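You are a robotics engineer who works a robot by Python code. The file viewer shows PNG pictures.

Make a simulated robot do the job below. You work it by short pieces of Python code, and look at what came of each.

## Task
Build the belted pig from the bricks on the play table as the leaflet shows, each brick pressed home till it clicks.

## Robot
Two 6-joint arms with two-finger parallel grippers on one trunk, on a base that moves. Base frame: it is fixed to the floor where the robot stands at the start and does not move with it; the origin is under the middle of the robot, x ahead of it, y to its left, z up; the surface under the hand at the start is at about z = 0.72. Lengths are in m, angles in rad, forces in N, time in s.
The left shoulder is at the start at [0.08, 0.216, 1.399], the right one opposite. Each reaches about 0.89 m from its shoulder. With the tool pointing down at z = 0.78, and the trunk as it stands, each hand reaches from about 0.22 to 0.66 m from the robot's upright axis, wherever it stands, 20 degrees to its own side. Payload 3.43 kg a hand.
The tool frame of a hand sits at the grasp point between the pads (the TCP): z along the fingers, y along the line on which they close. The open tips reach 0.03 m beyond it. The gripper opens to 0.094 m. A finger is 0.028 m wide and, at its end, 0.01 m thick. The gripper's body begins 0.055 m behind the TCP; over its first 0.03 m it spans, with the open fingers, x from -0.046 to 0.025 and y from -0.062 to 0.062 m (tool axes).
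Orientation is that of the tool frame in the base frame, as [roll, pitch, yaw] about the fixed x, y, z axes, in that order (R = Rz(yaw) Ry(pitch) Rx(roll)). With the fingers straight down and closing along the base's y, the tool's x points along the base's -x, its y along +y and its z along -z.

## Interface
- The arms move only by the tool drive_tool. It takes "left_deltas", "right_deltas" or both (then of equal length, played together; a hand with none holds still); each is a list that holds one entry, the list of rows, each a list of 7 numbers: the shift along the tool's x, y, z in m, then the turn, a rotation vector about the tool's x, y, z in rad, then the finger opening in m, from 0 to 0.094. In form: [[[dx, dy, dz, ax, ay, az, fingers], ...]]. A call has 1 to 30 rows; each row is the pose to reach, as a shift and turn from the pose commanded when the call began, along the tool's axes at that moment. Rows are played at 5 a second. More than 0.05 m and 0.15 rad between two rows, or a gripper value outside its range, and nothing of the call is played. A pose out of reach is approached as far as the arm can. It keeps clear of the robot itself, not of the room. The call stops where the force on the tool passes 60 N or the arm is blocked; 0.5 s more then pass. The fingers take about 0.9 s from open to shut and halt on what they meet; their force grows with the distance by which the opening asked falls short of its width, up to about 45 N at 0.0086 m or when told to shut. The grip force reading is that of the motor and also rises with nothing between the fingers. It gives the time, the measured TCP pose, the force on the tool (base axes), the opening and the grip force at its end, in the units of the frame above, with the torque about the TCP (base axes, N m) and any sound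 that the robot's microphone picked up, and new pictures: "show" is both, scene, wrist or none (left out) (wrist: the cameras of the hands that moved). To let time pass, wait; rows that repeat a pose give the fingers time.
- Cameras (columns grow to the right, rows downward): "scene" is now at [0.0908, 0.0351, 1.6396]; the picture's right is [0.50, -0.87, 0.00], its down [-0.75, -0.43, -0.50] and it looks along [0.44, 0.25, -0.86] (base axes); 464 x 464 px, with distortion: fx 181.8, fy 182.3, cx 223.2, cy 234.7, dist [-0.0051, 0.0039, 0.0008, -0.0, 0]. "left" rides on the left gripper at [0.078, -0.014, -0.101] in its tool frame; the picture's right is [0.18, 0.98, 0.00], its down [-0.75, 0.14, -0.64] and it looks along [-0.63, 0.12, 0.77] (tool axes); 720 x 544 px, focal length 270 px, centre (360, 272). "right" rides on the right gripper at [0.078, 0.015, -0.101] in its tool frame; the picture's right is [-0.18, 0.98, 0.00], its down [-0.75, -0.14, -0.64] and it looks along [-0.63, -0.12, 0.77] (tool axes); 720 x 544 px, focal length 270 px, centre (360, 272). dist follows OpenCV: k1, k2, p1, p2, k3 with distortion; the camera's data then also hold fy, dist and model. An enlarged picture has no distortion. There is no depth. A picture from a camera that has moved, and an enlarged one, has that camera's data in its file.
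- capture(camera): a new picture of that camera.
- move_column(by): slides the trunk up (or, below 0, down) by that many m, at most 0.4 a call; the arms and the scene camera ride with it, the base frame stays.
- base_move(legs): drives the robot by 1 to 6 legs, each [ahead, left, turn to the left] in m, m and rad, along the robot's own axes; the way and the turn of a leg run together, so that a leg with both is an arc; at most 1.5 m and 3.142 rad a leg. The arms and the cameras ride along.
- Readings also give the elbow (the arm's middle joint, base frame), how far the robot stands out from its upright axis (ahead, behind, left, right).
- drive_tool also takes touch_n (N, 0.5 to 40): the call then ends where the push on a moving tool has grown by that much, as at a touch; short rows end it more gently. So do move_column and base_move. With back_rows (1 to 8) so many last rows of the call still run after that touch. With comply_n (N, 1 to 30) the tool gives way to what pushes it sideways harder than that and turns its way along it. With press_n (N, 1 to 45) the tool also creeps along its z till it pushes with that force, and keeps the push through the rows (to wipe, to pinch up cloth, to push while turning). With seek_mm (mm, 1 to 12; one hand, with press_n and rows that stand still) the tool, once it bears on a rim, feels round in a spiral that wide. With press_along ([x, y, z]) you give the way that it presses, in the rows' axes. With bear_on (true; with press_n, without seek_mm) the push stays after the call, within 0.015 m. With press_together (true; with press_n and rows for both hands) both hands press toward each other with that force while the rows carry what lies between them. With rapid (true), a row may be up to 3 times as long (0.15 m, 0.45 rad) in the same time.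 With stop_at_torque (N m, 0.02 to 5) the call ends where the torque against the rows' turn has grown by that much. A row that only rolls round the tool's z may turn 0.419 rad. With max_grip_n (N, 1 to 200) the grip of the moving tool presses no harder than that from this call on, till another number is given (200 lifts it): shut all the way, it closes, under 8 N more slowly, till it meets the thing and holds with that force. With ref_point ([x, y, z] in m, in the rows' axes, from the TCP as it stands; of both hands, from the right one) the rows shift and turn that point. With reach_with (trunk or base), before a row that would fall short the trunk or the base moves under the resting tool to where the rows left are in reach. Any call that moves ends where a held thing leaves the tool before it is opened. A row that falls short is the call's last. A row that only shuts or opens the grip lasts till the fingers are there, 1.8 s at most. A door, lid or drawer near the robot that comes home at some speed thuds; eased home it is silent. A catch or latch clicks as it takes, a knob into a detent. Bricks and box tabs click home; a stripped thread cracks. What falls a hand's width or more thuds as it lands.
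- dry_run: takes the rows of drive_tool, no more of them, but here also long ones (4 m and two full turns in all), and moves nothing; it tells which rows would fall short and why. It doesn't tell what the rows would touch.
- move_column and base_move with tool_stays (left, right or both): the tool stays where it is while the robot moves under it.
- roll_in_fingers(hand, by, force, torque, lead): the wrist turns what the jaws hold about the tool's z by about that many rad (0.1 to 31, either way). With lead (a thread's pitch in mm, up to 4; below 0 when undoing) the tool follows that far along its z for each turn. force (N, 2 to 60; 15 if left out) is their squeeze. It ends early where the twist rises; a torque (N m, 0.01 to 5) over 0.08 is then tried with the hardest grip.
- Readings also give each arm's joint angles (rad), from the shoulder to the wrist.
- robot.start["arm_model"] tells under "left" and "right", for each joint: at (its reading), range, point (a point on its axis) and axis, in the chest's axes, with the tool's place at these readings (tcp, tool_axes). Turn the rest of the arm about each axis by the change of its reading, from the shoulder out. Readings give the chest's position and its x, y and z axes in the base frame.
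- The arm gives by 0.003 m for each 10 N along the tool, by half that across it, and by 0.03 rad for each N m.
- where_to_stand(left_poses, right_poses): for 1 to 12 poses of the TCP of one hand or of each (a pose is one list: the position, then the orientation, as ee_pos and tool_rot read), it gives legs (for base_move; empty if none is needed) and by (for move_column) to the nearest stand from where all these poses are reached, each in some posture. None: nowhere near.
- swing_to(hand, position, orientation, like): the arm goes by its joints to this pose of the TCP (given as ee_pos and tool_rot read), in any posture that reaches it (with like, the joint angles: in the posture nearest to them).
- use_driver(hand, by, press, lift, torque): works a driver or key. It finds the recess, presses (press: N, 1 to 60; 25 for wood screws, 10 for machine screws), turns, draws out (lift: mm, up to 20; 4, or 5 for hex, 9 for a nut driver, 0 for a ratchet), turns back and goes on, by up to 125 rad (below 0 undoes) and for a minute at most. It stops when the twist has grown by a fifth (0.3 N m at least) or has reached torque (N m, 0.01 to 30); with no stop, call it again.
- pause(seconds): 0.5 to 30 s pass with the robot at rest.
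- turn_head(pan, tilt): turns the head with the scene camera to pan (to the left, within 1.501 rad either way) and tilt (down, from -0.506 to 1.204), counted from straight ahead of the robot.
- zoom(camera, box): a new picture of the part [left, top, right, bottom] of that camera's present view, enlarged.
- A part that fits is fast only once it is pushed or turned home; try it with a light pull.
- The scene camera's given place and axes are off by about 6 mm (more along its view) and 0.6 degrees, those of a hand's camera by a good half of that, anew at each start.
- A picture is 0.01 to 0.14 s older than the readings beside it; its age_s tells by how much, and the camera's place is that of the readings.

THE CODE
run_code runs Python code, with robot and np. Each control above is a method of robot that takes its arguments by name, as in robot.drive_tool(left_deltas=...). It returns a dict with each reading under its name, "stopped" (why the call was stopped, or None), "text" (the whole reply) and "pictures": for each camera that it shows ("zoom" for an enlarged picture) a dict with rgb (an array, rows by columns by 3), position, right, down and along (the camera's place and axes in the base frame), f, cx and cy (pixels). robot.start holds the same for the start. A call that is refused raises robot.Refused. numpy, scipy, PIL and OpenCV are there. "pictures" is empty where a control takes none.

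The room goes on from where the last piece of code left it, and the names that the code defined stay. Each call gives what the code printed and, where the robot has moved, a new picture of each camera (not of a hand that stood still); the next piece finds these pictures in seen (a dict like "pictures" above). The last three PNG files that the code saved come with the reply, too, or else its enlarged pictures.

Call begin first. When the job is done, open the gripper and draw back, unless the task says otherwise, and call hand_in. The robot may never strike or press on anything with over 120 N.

Request:
begin()

```text
The code runs in /workdir/runs/start0.
clock: 0.0
left_ee_pos: [0.3349, 0.4345, 0.9332]
left_tool_rot: [3.139, 0.001, -3.138]
left_wrist_force: [0.2, 0.2, 0.1]
left_moment: [0.01, 0.0, -0.01]
left_finger_gap: 0.0941
left_grasp_force: 0.0
left_joint angles: [0.707, -0.014, 0.0, 2.026, 0.0, -2.011, -0.705]
left_elbow: [0.1028, 0.2381, 1.0364]
right_ee_pos: [0.4583, 0.0429, 0.9604]
right_tool_rot: [-3.141, -0.001, 3.14]
right_wrist_force: [0.5, -0.3, 0.1]
right_moment: [-0.01, -0.03, -0.02]
right_finger_gap: 0.0941
right_grasp_force: 0.1
right_joint angles: [-0.599, 0.333, 0.0, 1.663, 0.0, -1.997, 0.599]
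right_elbow: [0.2086, -0.1304, 1.0703]
trunk travel left (down, up): [-0.73, 0.11]
robot x, y, heading: [-0.0013, -0.0006, -0.003]
stands out: [0.512, 0.332, 0.496, 0.313]
chest position: [0.0006, 0.0002, 1.3985]
chest axes: [[1.0, 0.0, -0.0002], [0.0, 1.0, -0.0001], [0.0002, 0.0001, 1.0]]
head pan, tilt: [0.524, 1.042]
at 0 s; pictures: scene, right, left
```

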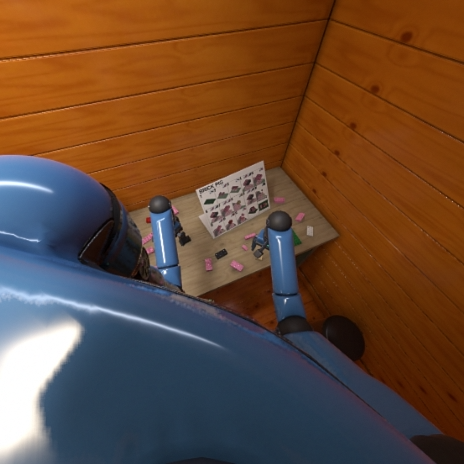

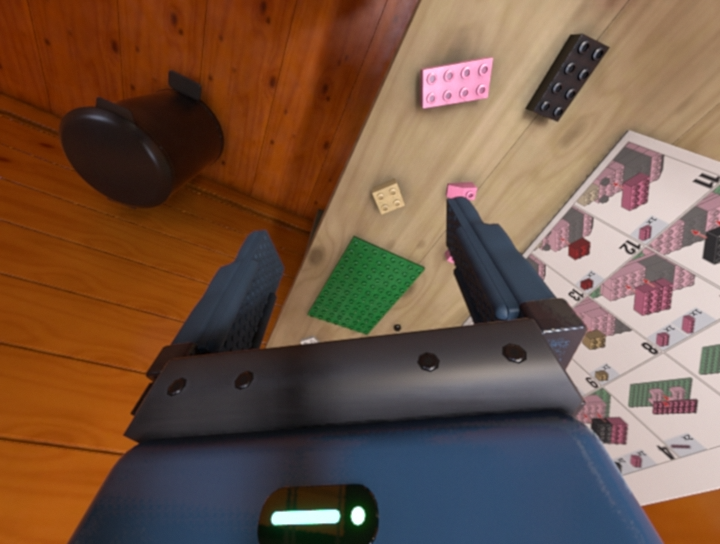

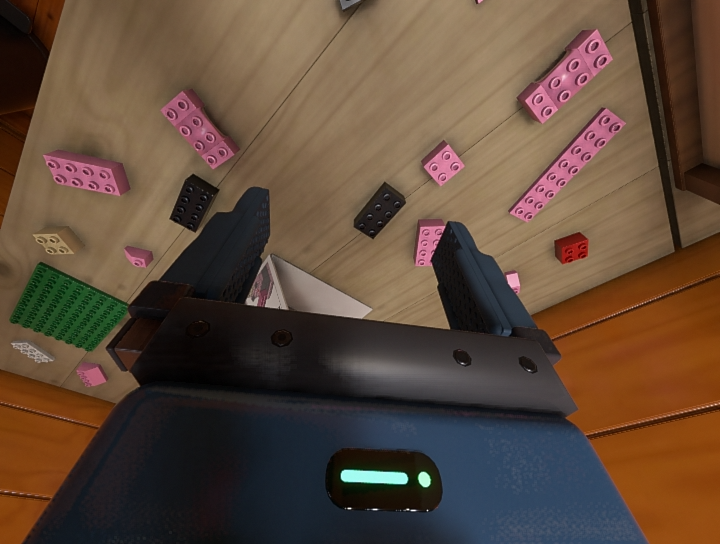

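```python
import json
print(robot.start.keys())
print(robot.start["arm_model"])
r=robot.zoom(camera="scene", box=[190,155,280,245])
print(r['text'])
print({k:v for k,v in r['pictures']['zoom'].items() if k!='rgb'}, r['pictures']['zoom']['rgb'].shape)
r=robot.zoom(camera="scene", box=[120,130,350,330])
```

```text
dict_keys(['stopped', 'text', 'clock', 'left_ee_pos', 'left_tool_rot', 'left_wrist_force', 'left_moment', 'left_finger_gap', 'left_grasp_force', 'left_joint angles', 'left_elbow', 'right_ee_pos', 'right_tool_rot', 'right_wrist_force', 'right_moment', 'right_finger_gap', 'right_grasp_force', 'right_joint angles', 'right_elbow', 'trunk travel left (down, up)', 'robot x, y, heading', 'stands out', 'chest position', 'chest axes', 'head pan, tilt', 'pictures', 'arm_model'])
{'left': {'at': [0.70738, -0.01344, 0.0, 2.0265, 0.00052, -2.00992, -0.70546], 'range': [[-1.8675, 1.8675], [-1.15192, 2.16421], [0.0, 0.0], [0.03491, 2.56563], [-2.86234, 2.86234], [-2.00713, 2.00713], [-3.00197, 3.00197]], 'point': [[0.0797, 0.2155, 0.1021], [0.0798, 0.2155, 0.0002], [0.0787, 0.2146, -0.1085], [0.1042, 0.2364, -0.3627], [0.1861, 0.3064, -0.3526], [0.3344, 0.4332, -0.2601], [0.3346, 0.4333, -0.3301]], 'axis': [[-0.0002, -0.0001, 1.0], [0.6499, -0.76, 0.0], [0.0, 0.0, 0.0], [0.6499, -0.76, 0.0], [-0.6868, -0.5873, -0.4282], [0.6497, -0.7602, 0.0006], [-0.0029, -0.0017, 1.0]], 'slides': [False, False, False, False, False, False, False], 'tcp': [0.335, 0.4336, -0.4651], 'tool_axes': [[-1.0, -0.0017, -0.0029], [-0.0017, 1.0, 0.0017], [0.0029, 0.0017, -1.0]]}, 'right': {'at': [-0.59882, 0.33318, 0.0, 1.66295, 0.0, -1.99596, 0.59882], 'range': [[-1.8675, 1.8675], [-1.15192, 2.16421], [0.0, 0.0], [0.03491, 2.56563], [-2.86234, 2.86234], [-2.00713, 2.00713], [-3.00197, 3.00197]], 'point':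 [[0.0797, -0.2158, 0.1021], [0.0798, -0.2158, 0.0002], [0.1091, -0.1957, -0.1025], [0.2066, -0.1292, -0.3302], [0.2957, -0.0684, -0.3219], [0.4582, 0.0424, -0.2328], [0.4582, 0.0424, -0.3028]], 'axis': [[0.0002, 0.0001, -1.0], [0.5636, -0.826, 0.0], [0.0, 0.0, 0.0], [0.5636, -0.826, 0.0], [0.7524, 0.5134, 0.4127], [0.5636, -0.8261, 0.0001], [0.0002, 0.0001, -1.0]], 'slides': [False, False, False, False, False, False, False], 'tcp': [0.4582, 0.0424, -0.4378], 'tool_axes': [[-1.0, 0.0001, -0.0002], [0.0001, 1.0, 0.0001], [0.0002, 0.0001, -1.0]]}}
5.15 times; it has an f, cx and cy of its own
{'position': array([0.0908, 0.0351, 1.6396]), 'right': array([ 0.5002, -0.8659,  0.    ]), 'down': array([-0.7478, -0.432 , -0.5042]), 'along': array([ 0.4366,  0.2522, -0.8636]), 'f': 935.5, 'cx': 171.0, 'cy': 410.6, 'age_s': 0.044} (464, 464, 3)
at 0 s; pictures: 002_zoom.png, 003_zoom.png
```

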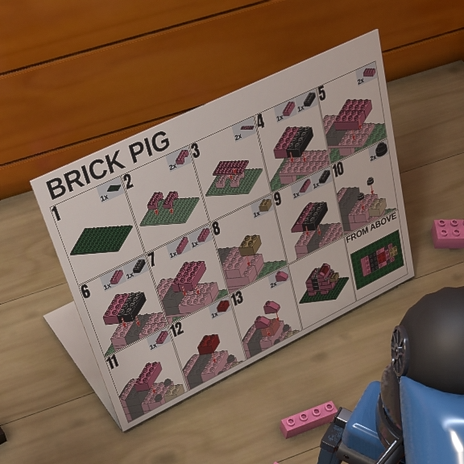

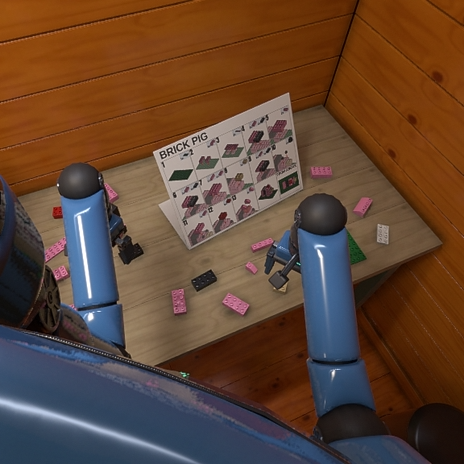

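```python
import numpy as np, cv2
from scipy.spatial.transform import Rotation as Rot
from PIL import Image
np.set_printoptions(precision=4, suppress=True, linewidth=150)
S={'last':robot.start}
def upd(r):
    if 'right_ee_pos' in r or 'left_ee_pos' in r:
        d=dict(S['last']); d.update(r); S['last']=d
    return r
def pose(h):
    r=S['last']
    return np.array(r[h+'_ee_pos']), Rot.from_euler('xyz', r[h+'_tool_rot']).as_matrix()
def ray(p,u,v):
    x=(u-p['cx'])/p['f']; y=(v-p['cy'])/p.get('fy',p['f'])
    d=np.array(p['along'])+x*np.array(p['right'])+y*np.array(p['down'])
    return np.array(p['position']), d
def bp(p,u,v,z):
    o,d=ray(p,u,v); return o+d*(z-o[2])/d[2]
def proj(p,X):
    X=np.asarray(X,float)-np.array(p['position'])
    z=X@np.array(p['along'])
    return np.stack([p['cx']+p['f']*(X@np.array(p['right']))/z, p['cy']+p.get('fy',p['f'])*(X@np.array(p['down']))/z],-1)
def save(name,a): Image.fromarray(np.asarray(a).astype(np.uint8)).save(name)
z=robot.zoom(camera="scene", box=[190,155,280,245])['pictures']['zoom']
print(bp(z,124,430,.72),bp(z,414,277,.72), bp(z,44,315,.72))
for k,v in robot.start['pictures'].items(): print(k,{a:b for a,b in v.items() if a!='rgb'})
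p=robot.start['pictures']['right']
for n,uv in dict(g1=(355,237),g2=(424,267),g3=(368,334),g4=(308,315),pink=(457,80),blk=(570,75),tan=(388,197),e1=(422,0),e2=(268,345)).items(): print(n,bp(p,*uv,.725))
p=robot.start['pictures']['left']
for n,uv in dict(arch=(200,130),arch2=(565,75),long=(568,165),red=(572,245),e1=(60,0),e2=(630,0),e3=(680,250)).items(): print(n,bp(p,*uv,.725))
```

```text
[0.5074 0.3368 0.72  ] [0.873  0.1385 0.72  ] [0.5948 0.5038 0.72  ]
scene {'position': array([0.0908, 0.0351, 1.6396]), 'right': array([ 0.5002, -0.8659,  0.    ]), 'down': array([-0.7478, -0.432 , -0.5042]), 'along': array([ 0.4366,  0.2522, -0.8636]), 'f': 181.8, 'cx': 223.2, 'cy': 234.7, 'fy': 182.3, 'dist': array([-0.0051,  0.0039,  0.0008, -0.    ,  0.    ]), 'model': 'radial', 'age_s': 0.044}
right {'position': array([0.3816, 0.0558, 1.063 ]), 'right': array([0.1846, 0.9828, 0.0011]), 'down': array([ 0.753 , -0.1421,  0.6425]), 'along': array([ 0.6316, -0.1178, -0.7663]), 'f': 270.1, 'cx': 360.0, 'cy': 272.0, 'age_s': 0.042}
left {'position': array([0.2578, 0.4197, 1.0339]), 'right': array([-0.1865,  0.9825,  0.0004]), 'down': array([0.7512, 0.1424, 0.6445]), 'along': array([ 0.6332,  0.1205, -0.7646]), 'f': 270.1, 'cx': 360.0, 'cy': 272.0, 'age_s': 0.026}
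g1 [0.5927 0.009  0.725 ]
g2 [0.669  0.1069 0.725 ]
g3 [ 0.824  -0.0105  0.725 ]
g4 [ 0.7459 -0.1119  0.725 ]
pink [0.4266 0.1487 0.725 ]
blk [0.4435 0.2612 0.725 ]
tan [0.5396 0.0642 0.725 ]
e1 [0.3614 0.1158 0.725 ]
e2 [ 0.8217 -0.224   0.725 ]
arch [0.3554 0.2696 0.725 ]
arch2 [0.2437 0.6105 0.725 ]
long [0.316  0.6683 0.725 ]
red [0.4113 0.7468 0.725 ]
e1 [0.2761 0.1763 0.725 ]
e2 [0.1901 0.6294 0.725 ]
e3 [0.3906 0.9012 0.725 ]
at 0 s; pictures: 004_zoom.png
```

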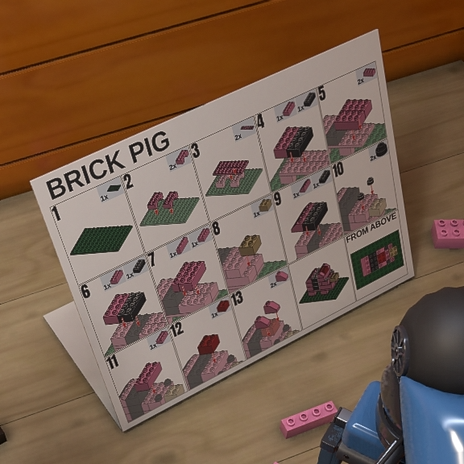

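```python
ims=[]
for pan,tilt in [(0.9,0.75),(-0.3,0.8),(1.45,0.9)]:
    r=upd(robot.turn_head(pan=pan,tilt=tilt)); p=r['pictures']['scene']; ims.append(p)
    print({a:b for a,b in p.items() if a!='rgb'})
save('look.png',np.hstack([cv2.resize(p['rgb'],None,fx=1.3,fy=1.3) for p in ims]))
print(r['text'])
```

```text
{'position': array([0.0845, 0.0685, 1.6626]), 'right': array([ 0.7836, -0.6213, -0.0001]), 'down': array([-0.4243, -0.5351, -0.7305]), 'along': array([ 0.4538,  0.5724, -0.6829]), 'f': 181.8, 'cx': 223.2, 'cy': 234.7, 'fy': 182.3, 'dist': array([-0.0051,  0.0039,  0.0008, -0.    ,  0.    ]), 'model': 'radial', 'age_s': 0.027}
{'position': array([ 0.1112, -0.0248,  1.6584]), 'right': array([-0.2947, -0.9556,  0.0001]), 'down': array([-0.6857,  0.2114, -0.6965]), 'along': array([ 0.6656, -0.2054, -0.7175]), 'f': 181.8, 'cx': 223.2, 'cy': 234.7, 'fy': 182.3, 'dist': array([-0.0051,  0.0039,  0.0008, -0.    ,  0.    ]), 'model': 'radial', 'age_s': 0.028}
{'position': array([0.0399, 0.0787, 1.6501]), 'right': array([ 0.9926, -0.1216, -0.0002]), 'down': array([-0.0954, -0.7783, -0.6206]), 'along': array([ 0.0753,  0.616 , -0.7841]), 'f': 181.8, 'cx': 223.2, 'cy': 234.7, 'fy': 182.3, 'dist': array([-0.0051,  0.0039,  0.0008, -0.    ,  0.    ]), 'model': 'radial', 'age_s': 0.032}
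clock: 5.2
left_ee_pos: [0.3349, 0.4345, 0.9332]
left_tool_rot: [3.139, 0.001, -3.138]
left_wrist_force: [0.4, -0.2, 0.1]
left_moment: [-0.02, 0.0, 0.01]
left_finger_gap: 0.0941
left_grasp_force: 0.0
left_joint angles: [0.707, -0.014, 0.0, 2.026, 0.0, -2.011, -0.705]
left_elbow: [0.1054, 0.2379, 1.0382]
right_ee_pos: [0.4583, 0.0429, 0.9604]
right_tool_rot: [-3.141, -0.001, 3.14]
right_wrist_force: [-0.2, -0.4, 0.1]
right_moment: [0.02, 0.01, -0.02]
right_finger_gap: 0.0941
right_grasp_force: 0.1
right_joint angles: [-0.599, 0.333, 0.0, 1.663, 0.0, -1.997, 0.599]
right_elbow: [0.2086, -0.1304, 1.0703]
trunk travel left (down, up): [-0.73, 0.11]
robot x, y, heading: [-0.0013, -0.0006, -0.003]
stands out: [0.512, 0.332, 0.496, 0.313]
chest position: [0.0006, 0.0002, 1.3985]
chest axes: [[1.0, 0.0, -0.0002], [0.0, 1.0, -0.0001], [0.0002, 0.0001, 1.0]]
head pan, tilt: [1.449, 0.901]
at 5 s; pictures: scene, look.png
```

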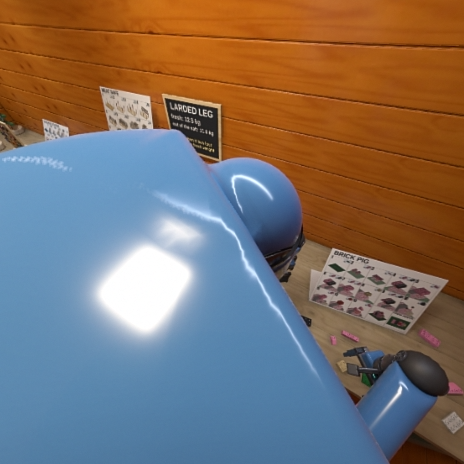

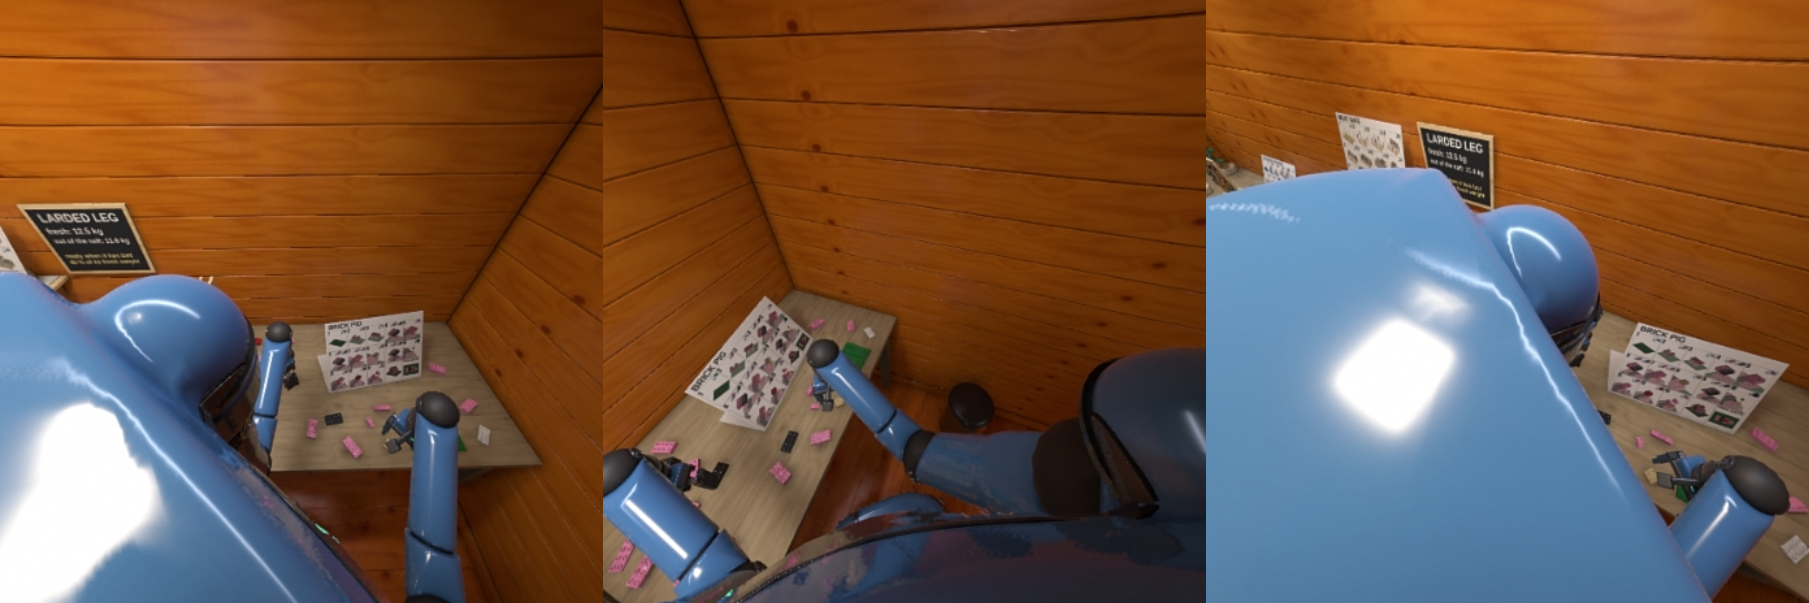

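```python
p=ims[0]
c1=bp(p,542/1.3,465/1.3,.72); c2=bp(p,275/1.3,470/1.3,.72); c3=bp(p,450/1.3,322/1.3,.72)
print(c1,c2,c3, np.degrees(np.arctan2(*(c1-c2)[[1,0]])))
p=ims[1]
print('corner',bp(p,(895-603)/1.3,316/1.3,.72),bp(p,(795-603)/1.3,290/1.3,.72),bp(p,(765-603)/1.3,548/1.3,.72))
print('bin top',bp(p,(970-603)/1.3,402/1.3,.28),'floor wall',bp(p,(900-603)/1.3,385/1.3,0),bp(p,(1040-603)/1.3,425/1.3,0))
p=robot.start['pictures']['right']
print('bin',bp(p,115,155,.28),bp(p,185,130,0.0))
```

```text
[ 0.8882 -0.2928  0.72  ] [0.1702 0.2584 0.72  ] [1.3073 0.2148 0.72  ] -37.51256598634064
corner [ 0.9022 -0.2791  0.72  ] [1.2707 0.2234 0.72  ] [0.1916 0.3223 0.72  ]
bin top [ 0.5093 -0.6157  0.28  ] floor wall [ 0.8529 -0.3066  0.    ] [ 0.3214 -1.0978  0.    ]
bin [ 0.4849 -0.6539  0.28  ] [ 0.4933 -0.5983  0.    ]
at 5 s; pictures: none, as the robot has not moved
```

```python
r=upd(robot.base_move(legs=[[0.19,-0.21,0],[0,0,0.925]]))
print(r['text'])
r=upd(robot.turn_head(pan=0,tilt=0.95))
z=robot.zoom(camera='scene',box=[90,120,370,330])
```

```text
clock: 11.9
left_ee_pos: [0.522, 0.2334, 0.9329]
left_tool_rot: [3.139, 0.004, -3.136]
left_wrist_force: [-0.5, 0.1, 0.1]
left_moment: [0.01, 0.0, 0.0]
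left_finger_gap: 0.0941
left_grasp_force: 0.0
left_joint angles: [0.707, -0.014, 0.0, 2.026, 0.0, -2.011, -0.705]
left_elbow: [0.2917, 0.0354, 1.0392]
right_ee_pos: [0.6448, -0.1578, 0.9598]
right_tool_rot: [3.141, -0.001, -3.138]
right_wrist_force: [-0.5, 0.1, -0.5]
right_moment: [-0.02, 0.01, 0.02]
right_finger_gap: 0.0941
right_grasp_force: 0.0
right_joint angles: [-0.599, 0.333, 0.0, 1.663, 0.0, -1.997, 0.599]
right_elbow: [0.3926, -0.3305, 1.0688]
trunk travel left (down, up): [-0.73, 0.11]
robot x, y, heading: [0.1864, -0.1982, 0.004]
stands out: [0.512, 0.386, 0.496, 0.344]
chest position: [0.1861, -0.2013, 1.3987]
chest axes: [[1.0, 0.0032, -0.0002], [-0.0032, 1.0, 0.0], [0.0002, 0.0, 1.0]]
head pan, tilt: [1.449, 0.901]
stops so far: 1
stopped in leg 1: the robot was blocked (the scanner: something stands in the base's way); the commanded pose is now the measured one
at 14 s; pictures: scene, right, left, 011_zoom.png
```

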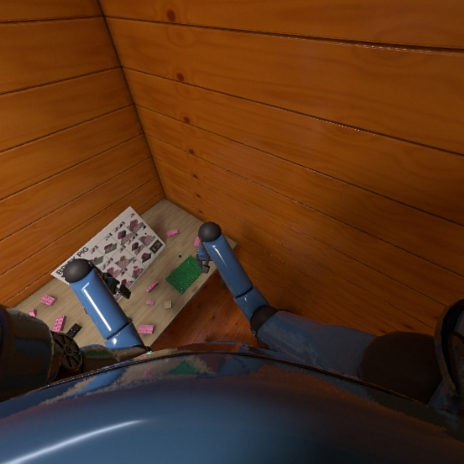

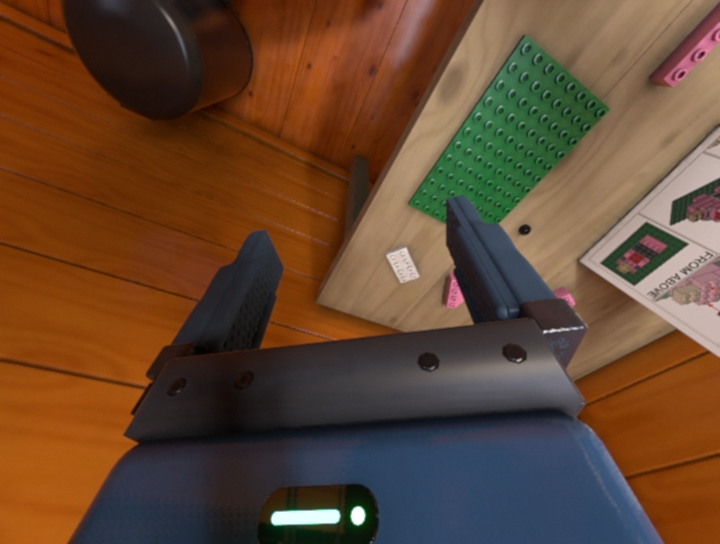

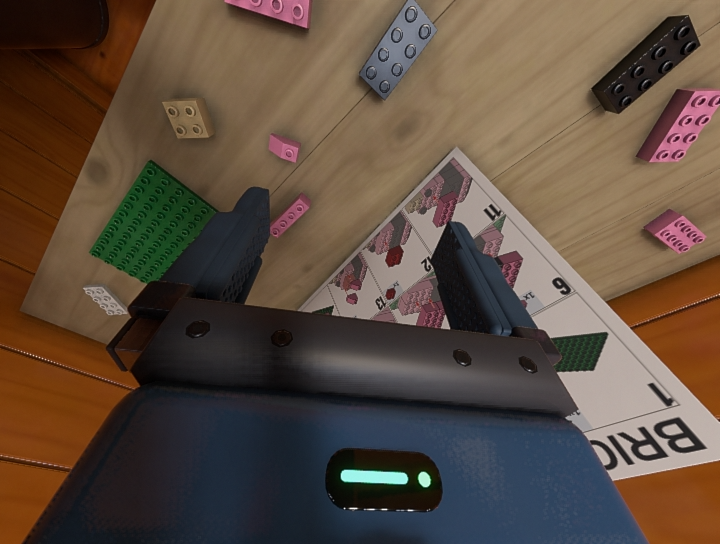

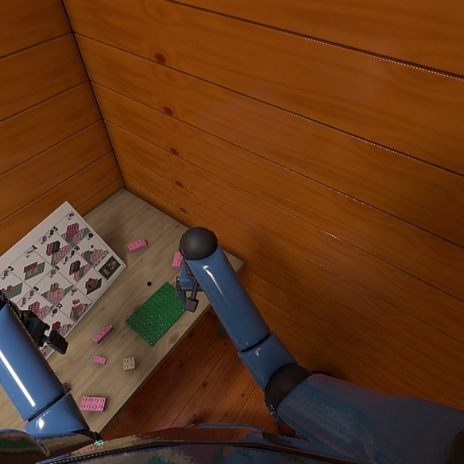

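```python
r=upd(robot.base_move(legs=[[-0.08,0.03,0],[0,0,0.92]]))
print(r['text'])
z=robot.zoom(camera='scene',box=[90,120,370,330])
```

```text
clock: 17.3
left_ee_pos: [-0.0296, 0.3583, 0.9327]
left_tool_rot: [-3.141, 0.004, -2.237]
left_wrist_force: [0.2, 0.3, 0.1]
left_moment: [0.01, 0.0, -0.03]
left_finger_gap: 0.0941
left_grasp_force: 0.0
left_joint angles: [0.709, -0.014, 0.0, 2.026, 0.002, -2.011, -0.705]
left_elbow: [-0.0173, 0.0579, 1.0372]
right_ee_pos: [0.3534, 0.2155, 0.9606]
right_tool_rot: [-3.14, 0.0, -2.237]
right_wrist_force: [-0.4, 0.0, -0.3]
right_moment: [0.03, -0.01, -0.02]
right_finger_gap: 0.0941
right_grasp_force: 0.0
right_joint angles: [-0.599, 0.333, 0.0, 1.662, 0.0, -1.995, 0.599]
right_elbow: [0.3367, -0.0938, 1.0666]
trunk travel left (down, up): [-0.73, 0.11]
robot x, y, heading: [0.1014, -0.173, 0.908]
stands out: [0.512, 0.386, 0.496, 0.343]
chest position: [0.1044, -0.1718, 1.3984]
chest axes: [[0.6187, 0.7857, -0.0001], [-0.7857, 0.6187, -0.0003], [-0.0002, 0.0002, 1.0]]
head pan, tilt: [0.0, 0.948]
stops so far: 1
at 17 s; pictures: scene, right, left, 014_zoom.png
```

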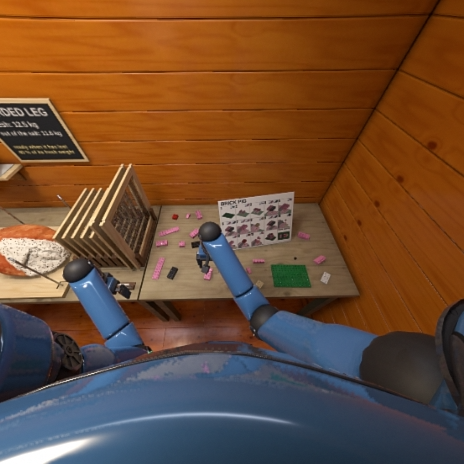

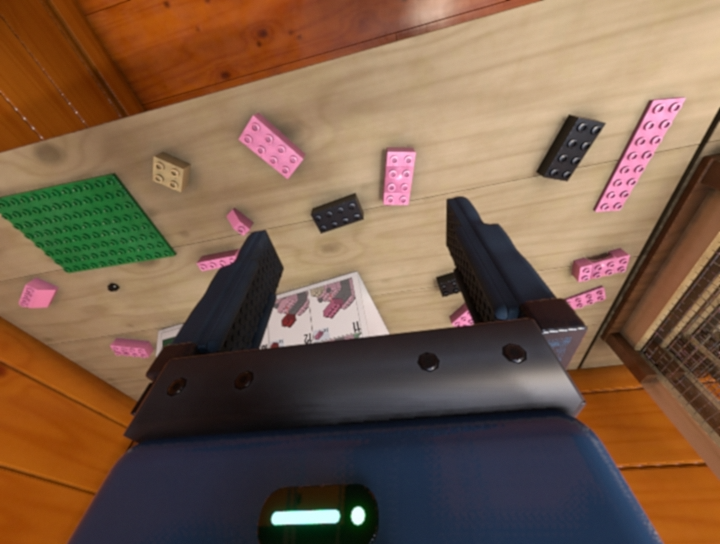

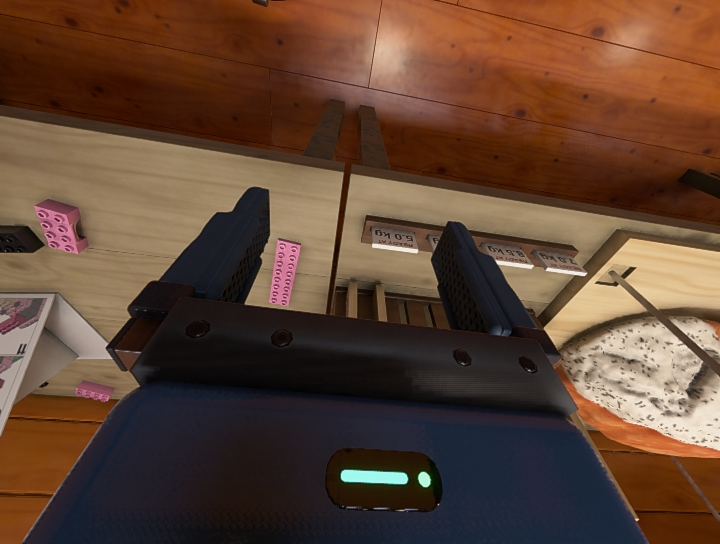

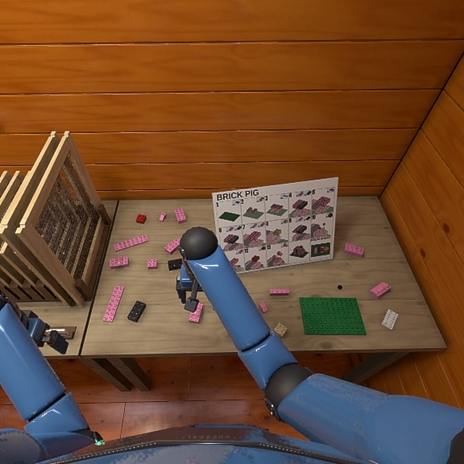

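```python
PHI=0.915
TB=np.array([[np.sin(PHI),np.cos(PHI),0],[-np.cos(PHI),np.sin(PHI),0],[0,0,1]]) # columns: table axes in base
def tpose(h):
    p,R=pose(h); return TB.T@p, TB.T@R
def tcam(p):
    q=dict(p)
    for k in ('position','right','down','along'): q[k]=TB.T@np.array(p[k])
    return q
R0=np.array([[0,-1,0],[-1,0,0],[0,0,-1.]]) # columns tool x,y,z in table frame
def Rz(a): return Rot.from_euler('z',a,degrees=True).as_matrix()
def RD(yaw=0,pitch=0,roll=0):
    return Rz(yaw)@Rot.from_euler('x',pitch,degrees=True).as_matrix()@Rot.from_euler('y',roll,degrees=True).as_matrix()@R0
GAP={'left':0.094,'right':0.094}
def mkrows(h,wps,step=0.04,astep=0.13):
    p0,Rr0=tpose(h); pc,Rc=p0,Rr0; rows=[]; g=GAP[h]
    for wp in wps:
        p=np.array(wp[0],float) if wp[0] is not None else pc
        R=wp[1] if len(wp)>1 and wp[1] is not None else Rc
        if len(wp)>2 and wp[2] is not None: g=wp[2]
        rv=Rot.from_matrix(Rc.T@R).as_rotvec()
        n=int(max(1,np.ceil(np.linalg.norm(p-pc)/step),np.ceil(np.linalg.norm(rv)/astep)))
        for i in range(1,n+1):
            pi=pc+(p-pc)*i/n; Ri=Rc@Rot.from_rotvec(rv*i/n).as_matrix()
            rows.append([*(Rr0.T@(pi-p0)),*Rot.from_matrix(Rr0.T@Ri).as_rotvec(),g])
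        pc,Rc=p,R
    return [[float(x) for x in r] for r in rows],g
def status(h,r=None):
    r=r or S['last']; p,R=tpose(h)
    e=Rot.from_matrix(R@R0.T).as_euler('yxz',degrees=True)
    return f"{h} p={p} yaw/pitch/roll={e[2]:.2f},{e[1]:.2f},{e[0]:.2f} F={TB.T@np.array(r[h+'_wrist_force'])} gap={r[h+'_finger_gap']} grip={r[h+'_grasp_force']} q={r[h+'_joint angles']}"
def extra(r):
    keys=[k+':' for k in r.keys()]
    return ' | '.join(l for l in r['text'].split('\n') if not any(l.startswith(k) for k in keys if k.startswith(('left_','right_','clock','trunk','robot x','stands','chest','head','stops so'))))
def go(h,wps,step=0.04,astep=0.13,quiet=False,**kw):
    rows,g=mkrows(h,wps,step,astep)
    if len(rows)>30:
        raise ValueError('too many rows %d'%len(rows))
    r=upd(robot.drive_tool(**{h+'_deltas':[rows]},**kw)); GAP[h]=g
    if not quiet: print(status(h), extra(r))
    elif extra(r): print(extra(r))
    return r
def dry(h,wps):
    rows,g=mkrows(h,wps,step=0.1,astep=0.4)
    return robot.dry_run(**{h+'_deltas':[rows]})['text']
def cap(h): return tcam(robot.capture(camera=h)['pictures'][h])
def zoom(h,box): return tcam(robot.zoom(camera=h,box=[float(b) for b in box])['pictures']['zoom'])
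print(status('left')); print(status('right'))
print(dry('right',[([0.40,0.40,0.98],RD(5,35))]))
print(dry('left',[([0.05,0.35,0.98],RD(0,0)),([0.33,0.42,0.98],RD(0,35))]))
```

```text
left p=[-0.2419  0.2659  0.9327] yaw/pitch/roll=-0.60,0.23,-0.03 F=[-0.0244  0.3597  0.1   ] gap=0.0941 grip=0.0 q=[0.709, -0.014, 0.0, 2.026, 0.002, -2.011, -0.705]
right p=[0.1487 0.3863 0.9606] yaw/pitch/roll=-0.60,0.00,-0.09 F=[-0.317  -0.2439 -0.3   ] gap=0.0941 grip=0.0 q=[-0.599, 0.333, 0.0, 1.662, 0.0, -1.995, 0.599]
every row is in reach
left hand would fall short: row 1, 2, 3, 4, 5, 6, 7 (row 1: joint 5 at its end (1 is at the shoulder); short by 0.058 m and 0.0 rad; the last pose is in reach with the trunk moved by -0.2 m; with reach_with the robot looks for a place from which the rows are in reach)
at 17 s; pictures: scene
```

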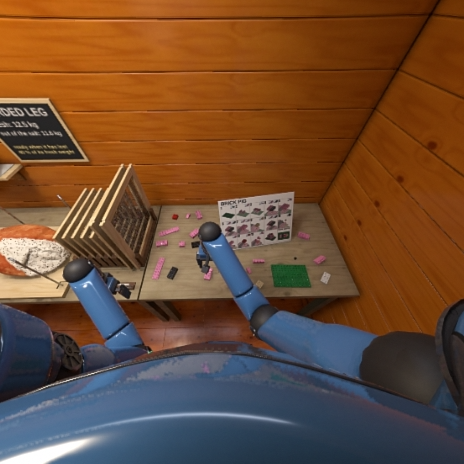

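```python
r=go('right',[([0.40,0.42,0.96],RD(5,45))])
```

```text
right p=[0.4009 0.419  0.9576] yaw/pitch/roll=4.96,44.98,0.03 F=[-0.6098  0.7926 -0.5   ] gap=0.0941 grip=0.0 q=[0.017, -0.218, 0.0, 2.112, 0.091, -1.114, -0.122] right joints allow a turn about the tool's z of: [3.142, -2.793]
at 20 s; pictures: scene, right
```

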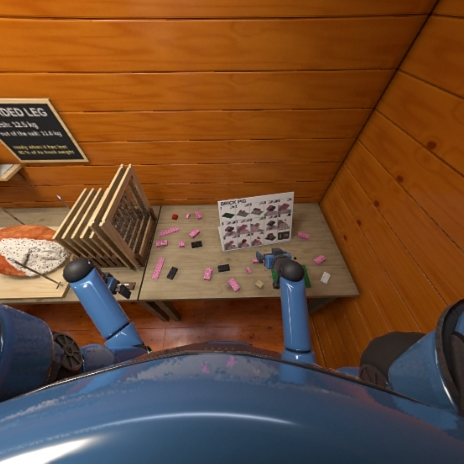

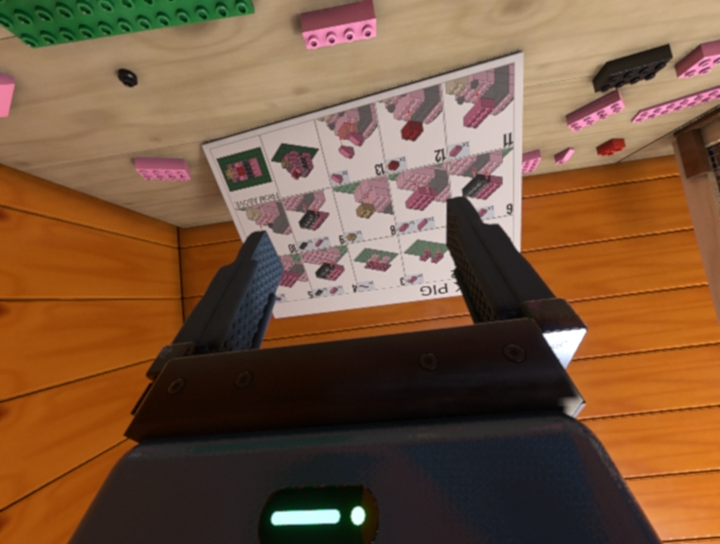

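```python
p=tcam(seen['right'])
BL=bp(p,522.5,52,.72); BR=bp(p,202.5,144,.72)
print(BL,BR,np.linalg.norm(BR-BL))
lx=(BR-BL)/np.linalg.norm(BR-BL); ln=np.array([-lx[1],lx[0],0])
o,d=ray(p,274,318.5); t=((BR-o)@lx)/(d@lx); TR=o+t*d; print(TR,(TR-BR)@ln,(TR-BR)[2])
s=tcam(seen['scene'])
from scipy.optimize import least_squares
zz=zoom('scene',[210,180,305,275])
r=go('right',[([0.37,0.52,0.97],RD(8,50))])
```

```text
[0.1894 0.5857 0.72  ] [0.6145 0.659  0.72  ] 0.4314061319445834
[0.5893 0.8053 0.9906] 0.1484764498119341 0.27060635734492844
right p=[0.3704 0.5175 0.9725] yaw/pitch/roll=8.00,50.08,-0.09 F=[ 0.5305 -0.8535 -0.2   ] gap=0.0941 grip=0.1 q=[-0.045, 0.021, 0.0, 1.878, 0.094, -1.028, -0.115] right joints allow a turn about the tool's z of: [3.142, -2.793]
at 21 s; pictures: scene, right, 021_zoom.png
```

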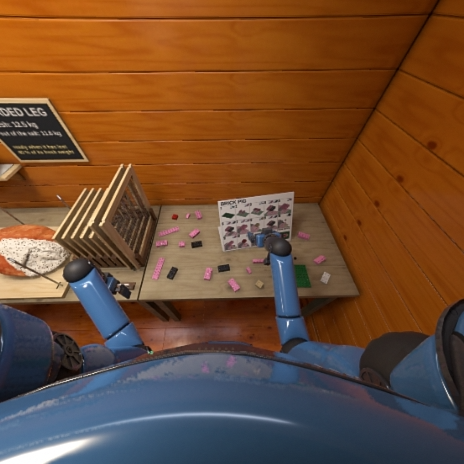

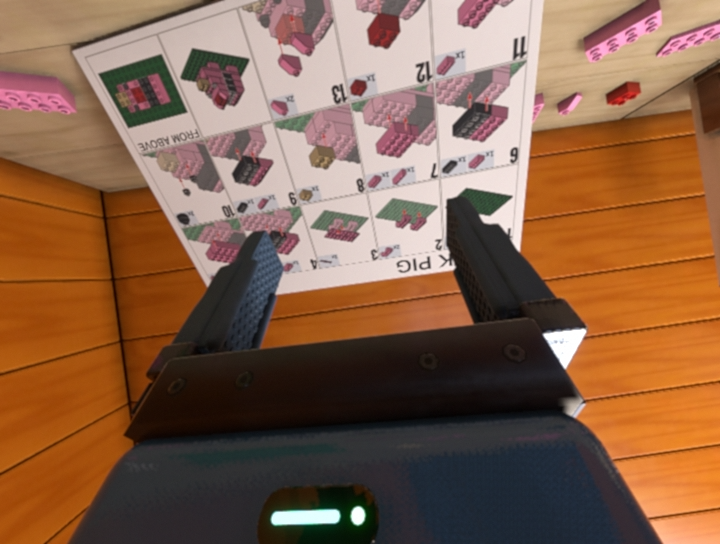

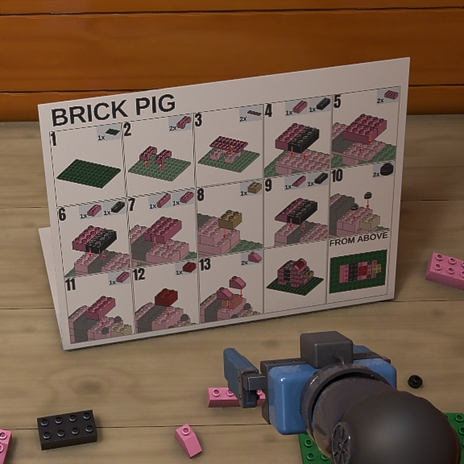

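```python
lu=(TR-BR)/np.linalg.norm(TR-BR)
def LP(u,v): return BL+lx*u+lu*v
def warp(h,o,ex,ey,w,hh,ppm,base=None):
    # picture of plane patch: origin o = top-left, ex right, ey down
    base=base or cap(h)
    C=np.array([o,o+ex*w,o+ex*w+ey*hh,o+ey*hh])
    uv=proj(base,C); lo=np.maximum(uv.min(0),0); hi=np.minimum(uv.max(0),np.array(base['rgb'].shape[1::-1]))
    z=zoom(h,[lo[0],lo[1],hi[0],hi[1]])
    src=proj(z,C)-0.5; W,H=int(w*ppm),int(hh*ppm)
    M=cv2.getPerspectiveTransform(src.astype(np.float32),np.float32([[0,0],[W,0],[W,H],[0,H]])-0.5)
    return cv2.warpPerspective(z['rgb'],M,(W,H),flags=cv2.INTER_CUBIC)
def panel(h,n,base=None,ppm=8000,m=0.006):
    c=(n-1)%5; rw=(n-1)//5
    u0=0.010+c*0.0825; v1=0.262-rw*0.084
    return warp(h,LP(u0-m,v1+m),lx,-lu,0.0825+2*m,0.084+2*m,ppm,base)
b=cap('right')
save('p1.png',np.hstack([panel('right',n,b) for n in (2,3)]))
save('p2.png',np.hstack([panel('right',n,b) for n in (7,8)]))
```

```text
at 21 s; pictures: p1.png, p2.png
```

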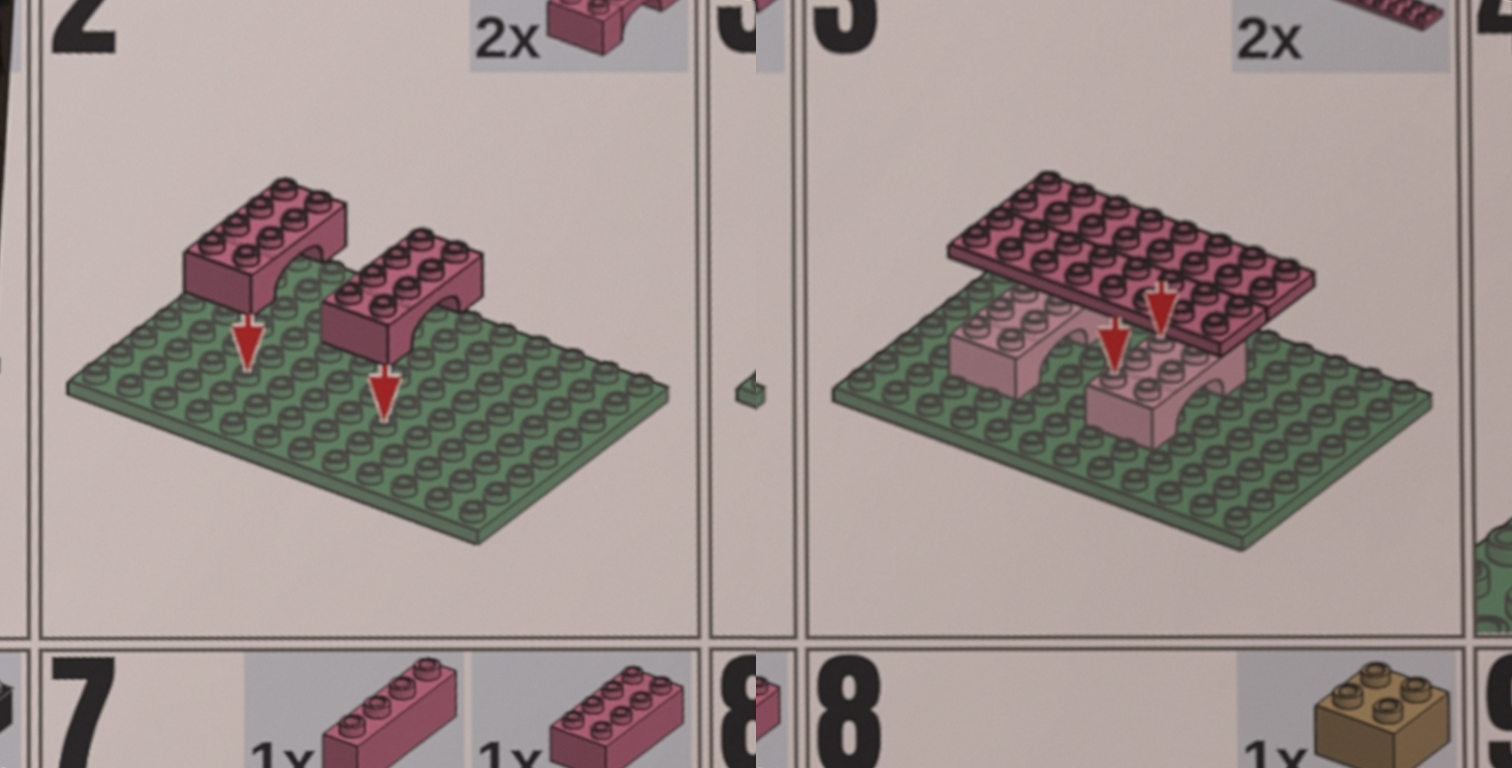

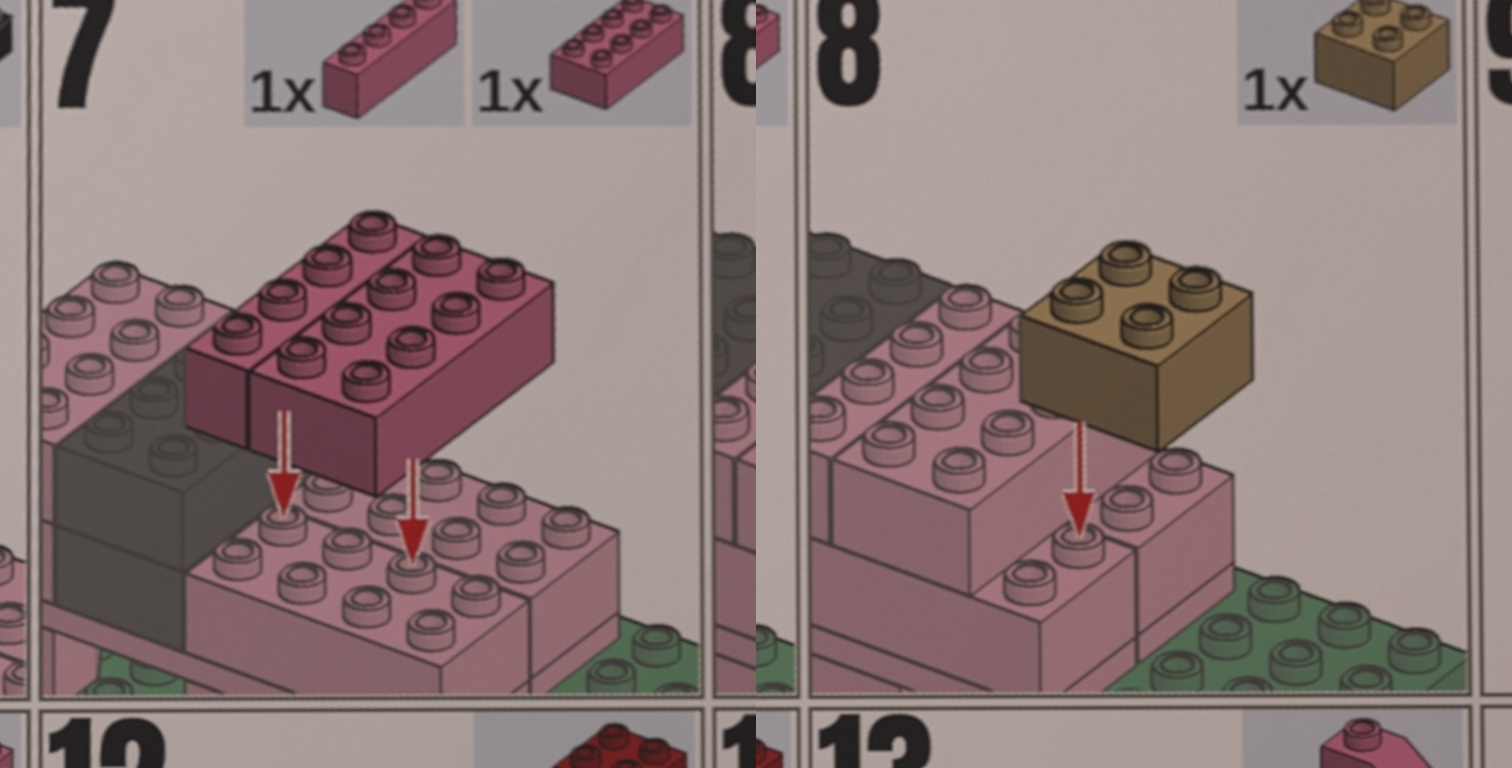

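```python
def panel(h,n,base=None,ppm=8000,m=0.002):
    c=(n-1)%5; rw=(n-1)//5
    u0=0.008+c*0.0835; v1=0.279-rw*0.0915
    return warp(h,LP(u0-m,v1+m),lx,-lu,0.0835+2*m,0.0915+2*m,ppm,base)
PAN={}
for n in (2,3,6,7,8,9,10,14,15): PAN[n]=panel('right',n,b)
save('p1.png',np.hstack([PAN[n] for n in (6,9)]))
save('p2.png',np.hstack([PAN[n] for n in (10,14)]))
save('p3.png',PAN[15])
```

```text
at 21 s; pictures: p1.png, p2.png, p3.png
```

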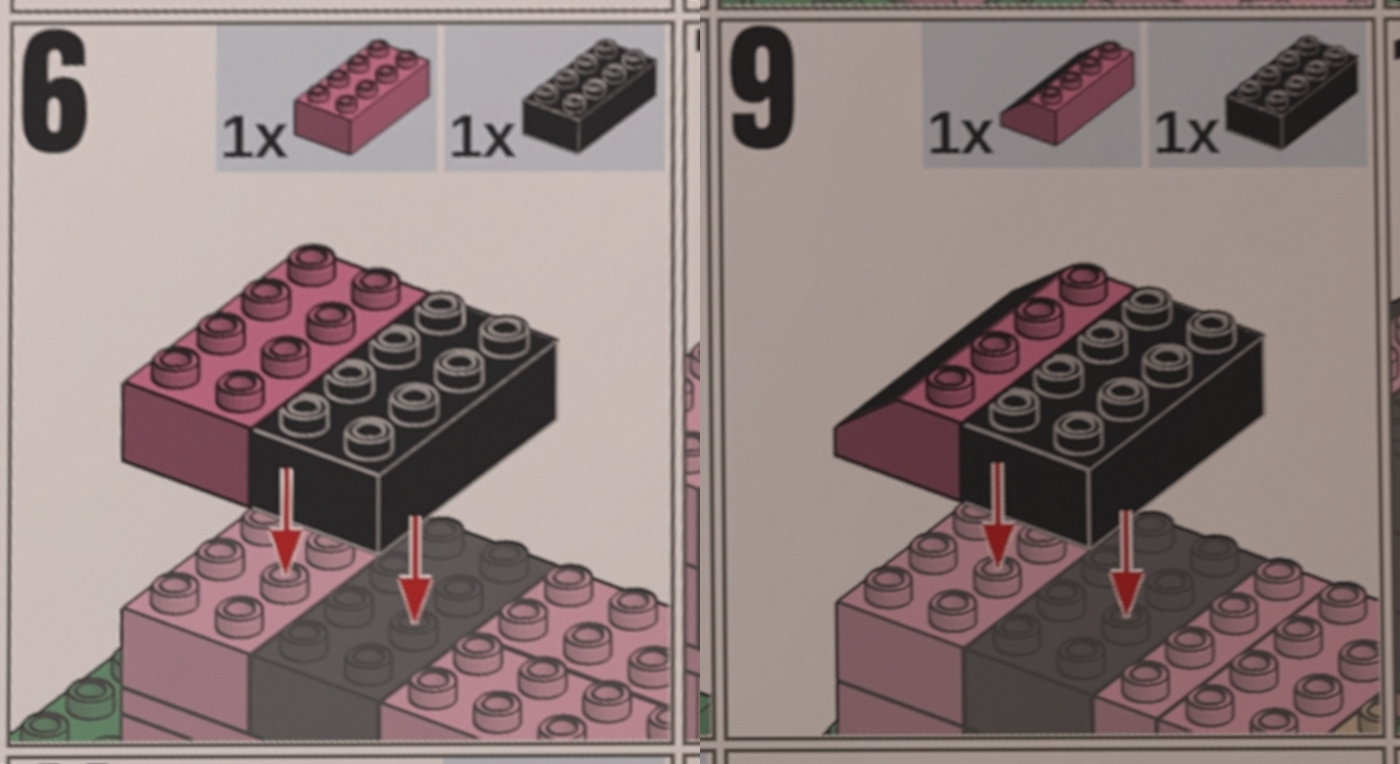

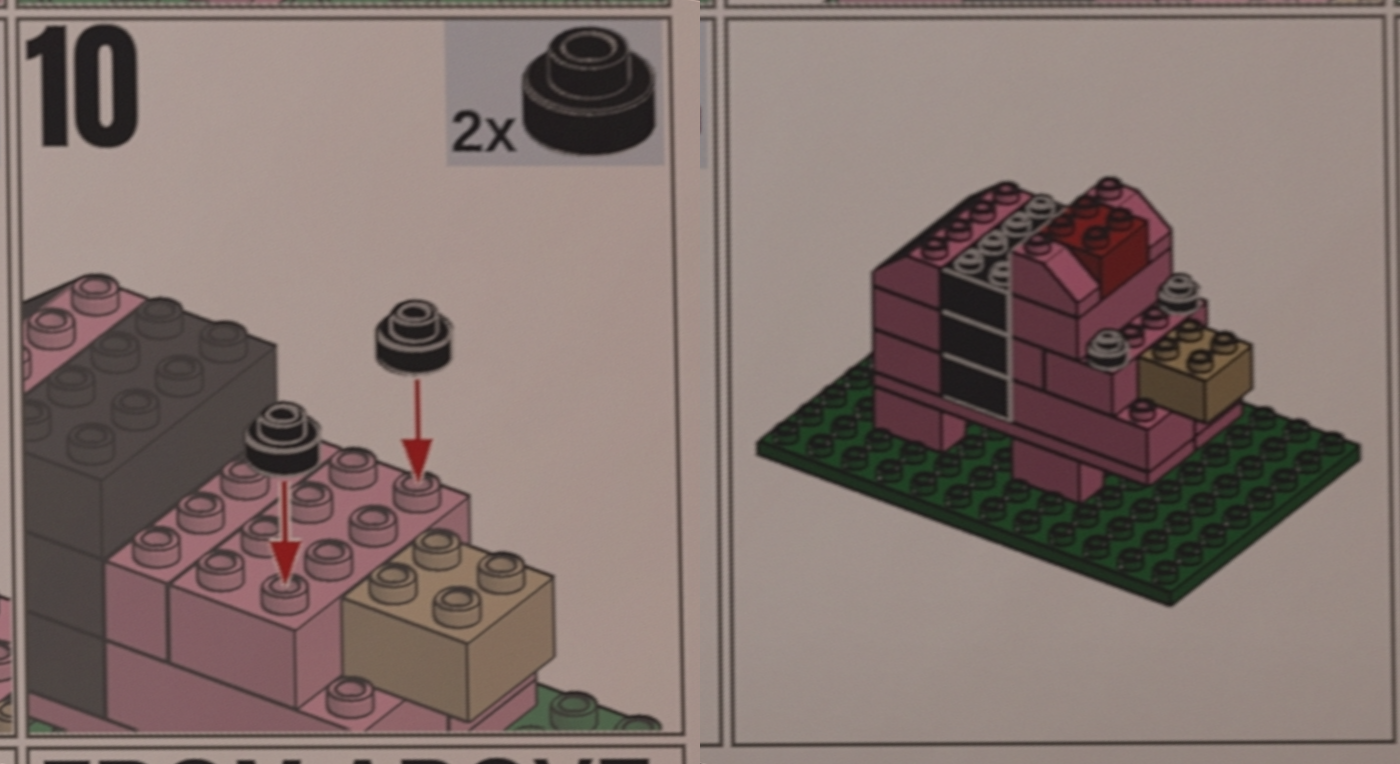

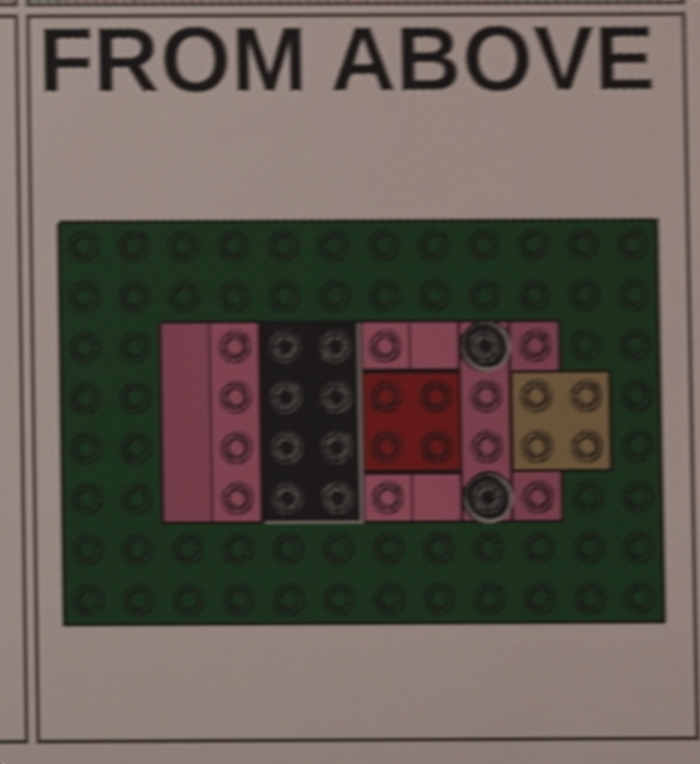

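```python
r=go('right',[([0.37,0.52,0.91],RD(8,38))])
b=cap('right')
for n in (11,12,13): PAN[n]=panel('right',n,b)
save('p1.png',np.hstack([PAN[n] for n in (11,12)]))
r=go('right',[([0.50,0.56,0.89],RD(8,38))])
b=cap('right')
for n in (13,14,15): PAN[n]=panel('right',n,b,ppm=10000)
save('p2.png',np.hstack([PAN[n] for n in (13,14)]))
save('p3.png',PAN[15])
```

```text
right p=[0.3703 0.5222 0.9116] yaw/pitch/roll=7.77,37.99,0.03 F=[-0.8108 -0.75    0.1   ] gap=0.0941 grip=0.1 q=[-0.054, 0.105, 0.0, 1.677, 0.07, -1.121, -0.106] right joints allow a turn about the tool's z of: [2.967, -2.793]
right p=[0.4987 0.5619 0.8866] yaw/pitch/roll=7.94,38.16,0.26 F=[-0.1341 -0.4817 -0.2   ] gap=0.0941 grip=0.1 q=[0.246, 0.255, 0.0, 1.405, 0.283, -1.052, -0.461] right joints allow a turn about the tool's z of: [3.316, -2.443]
at 23 s; pictures: scene, right, p1.png, p2.png, p3.png
```

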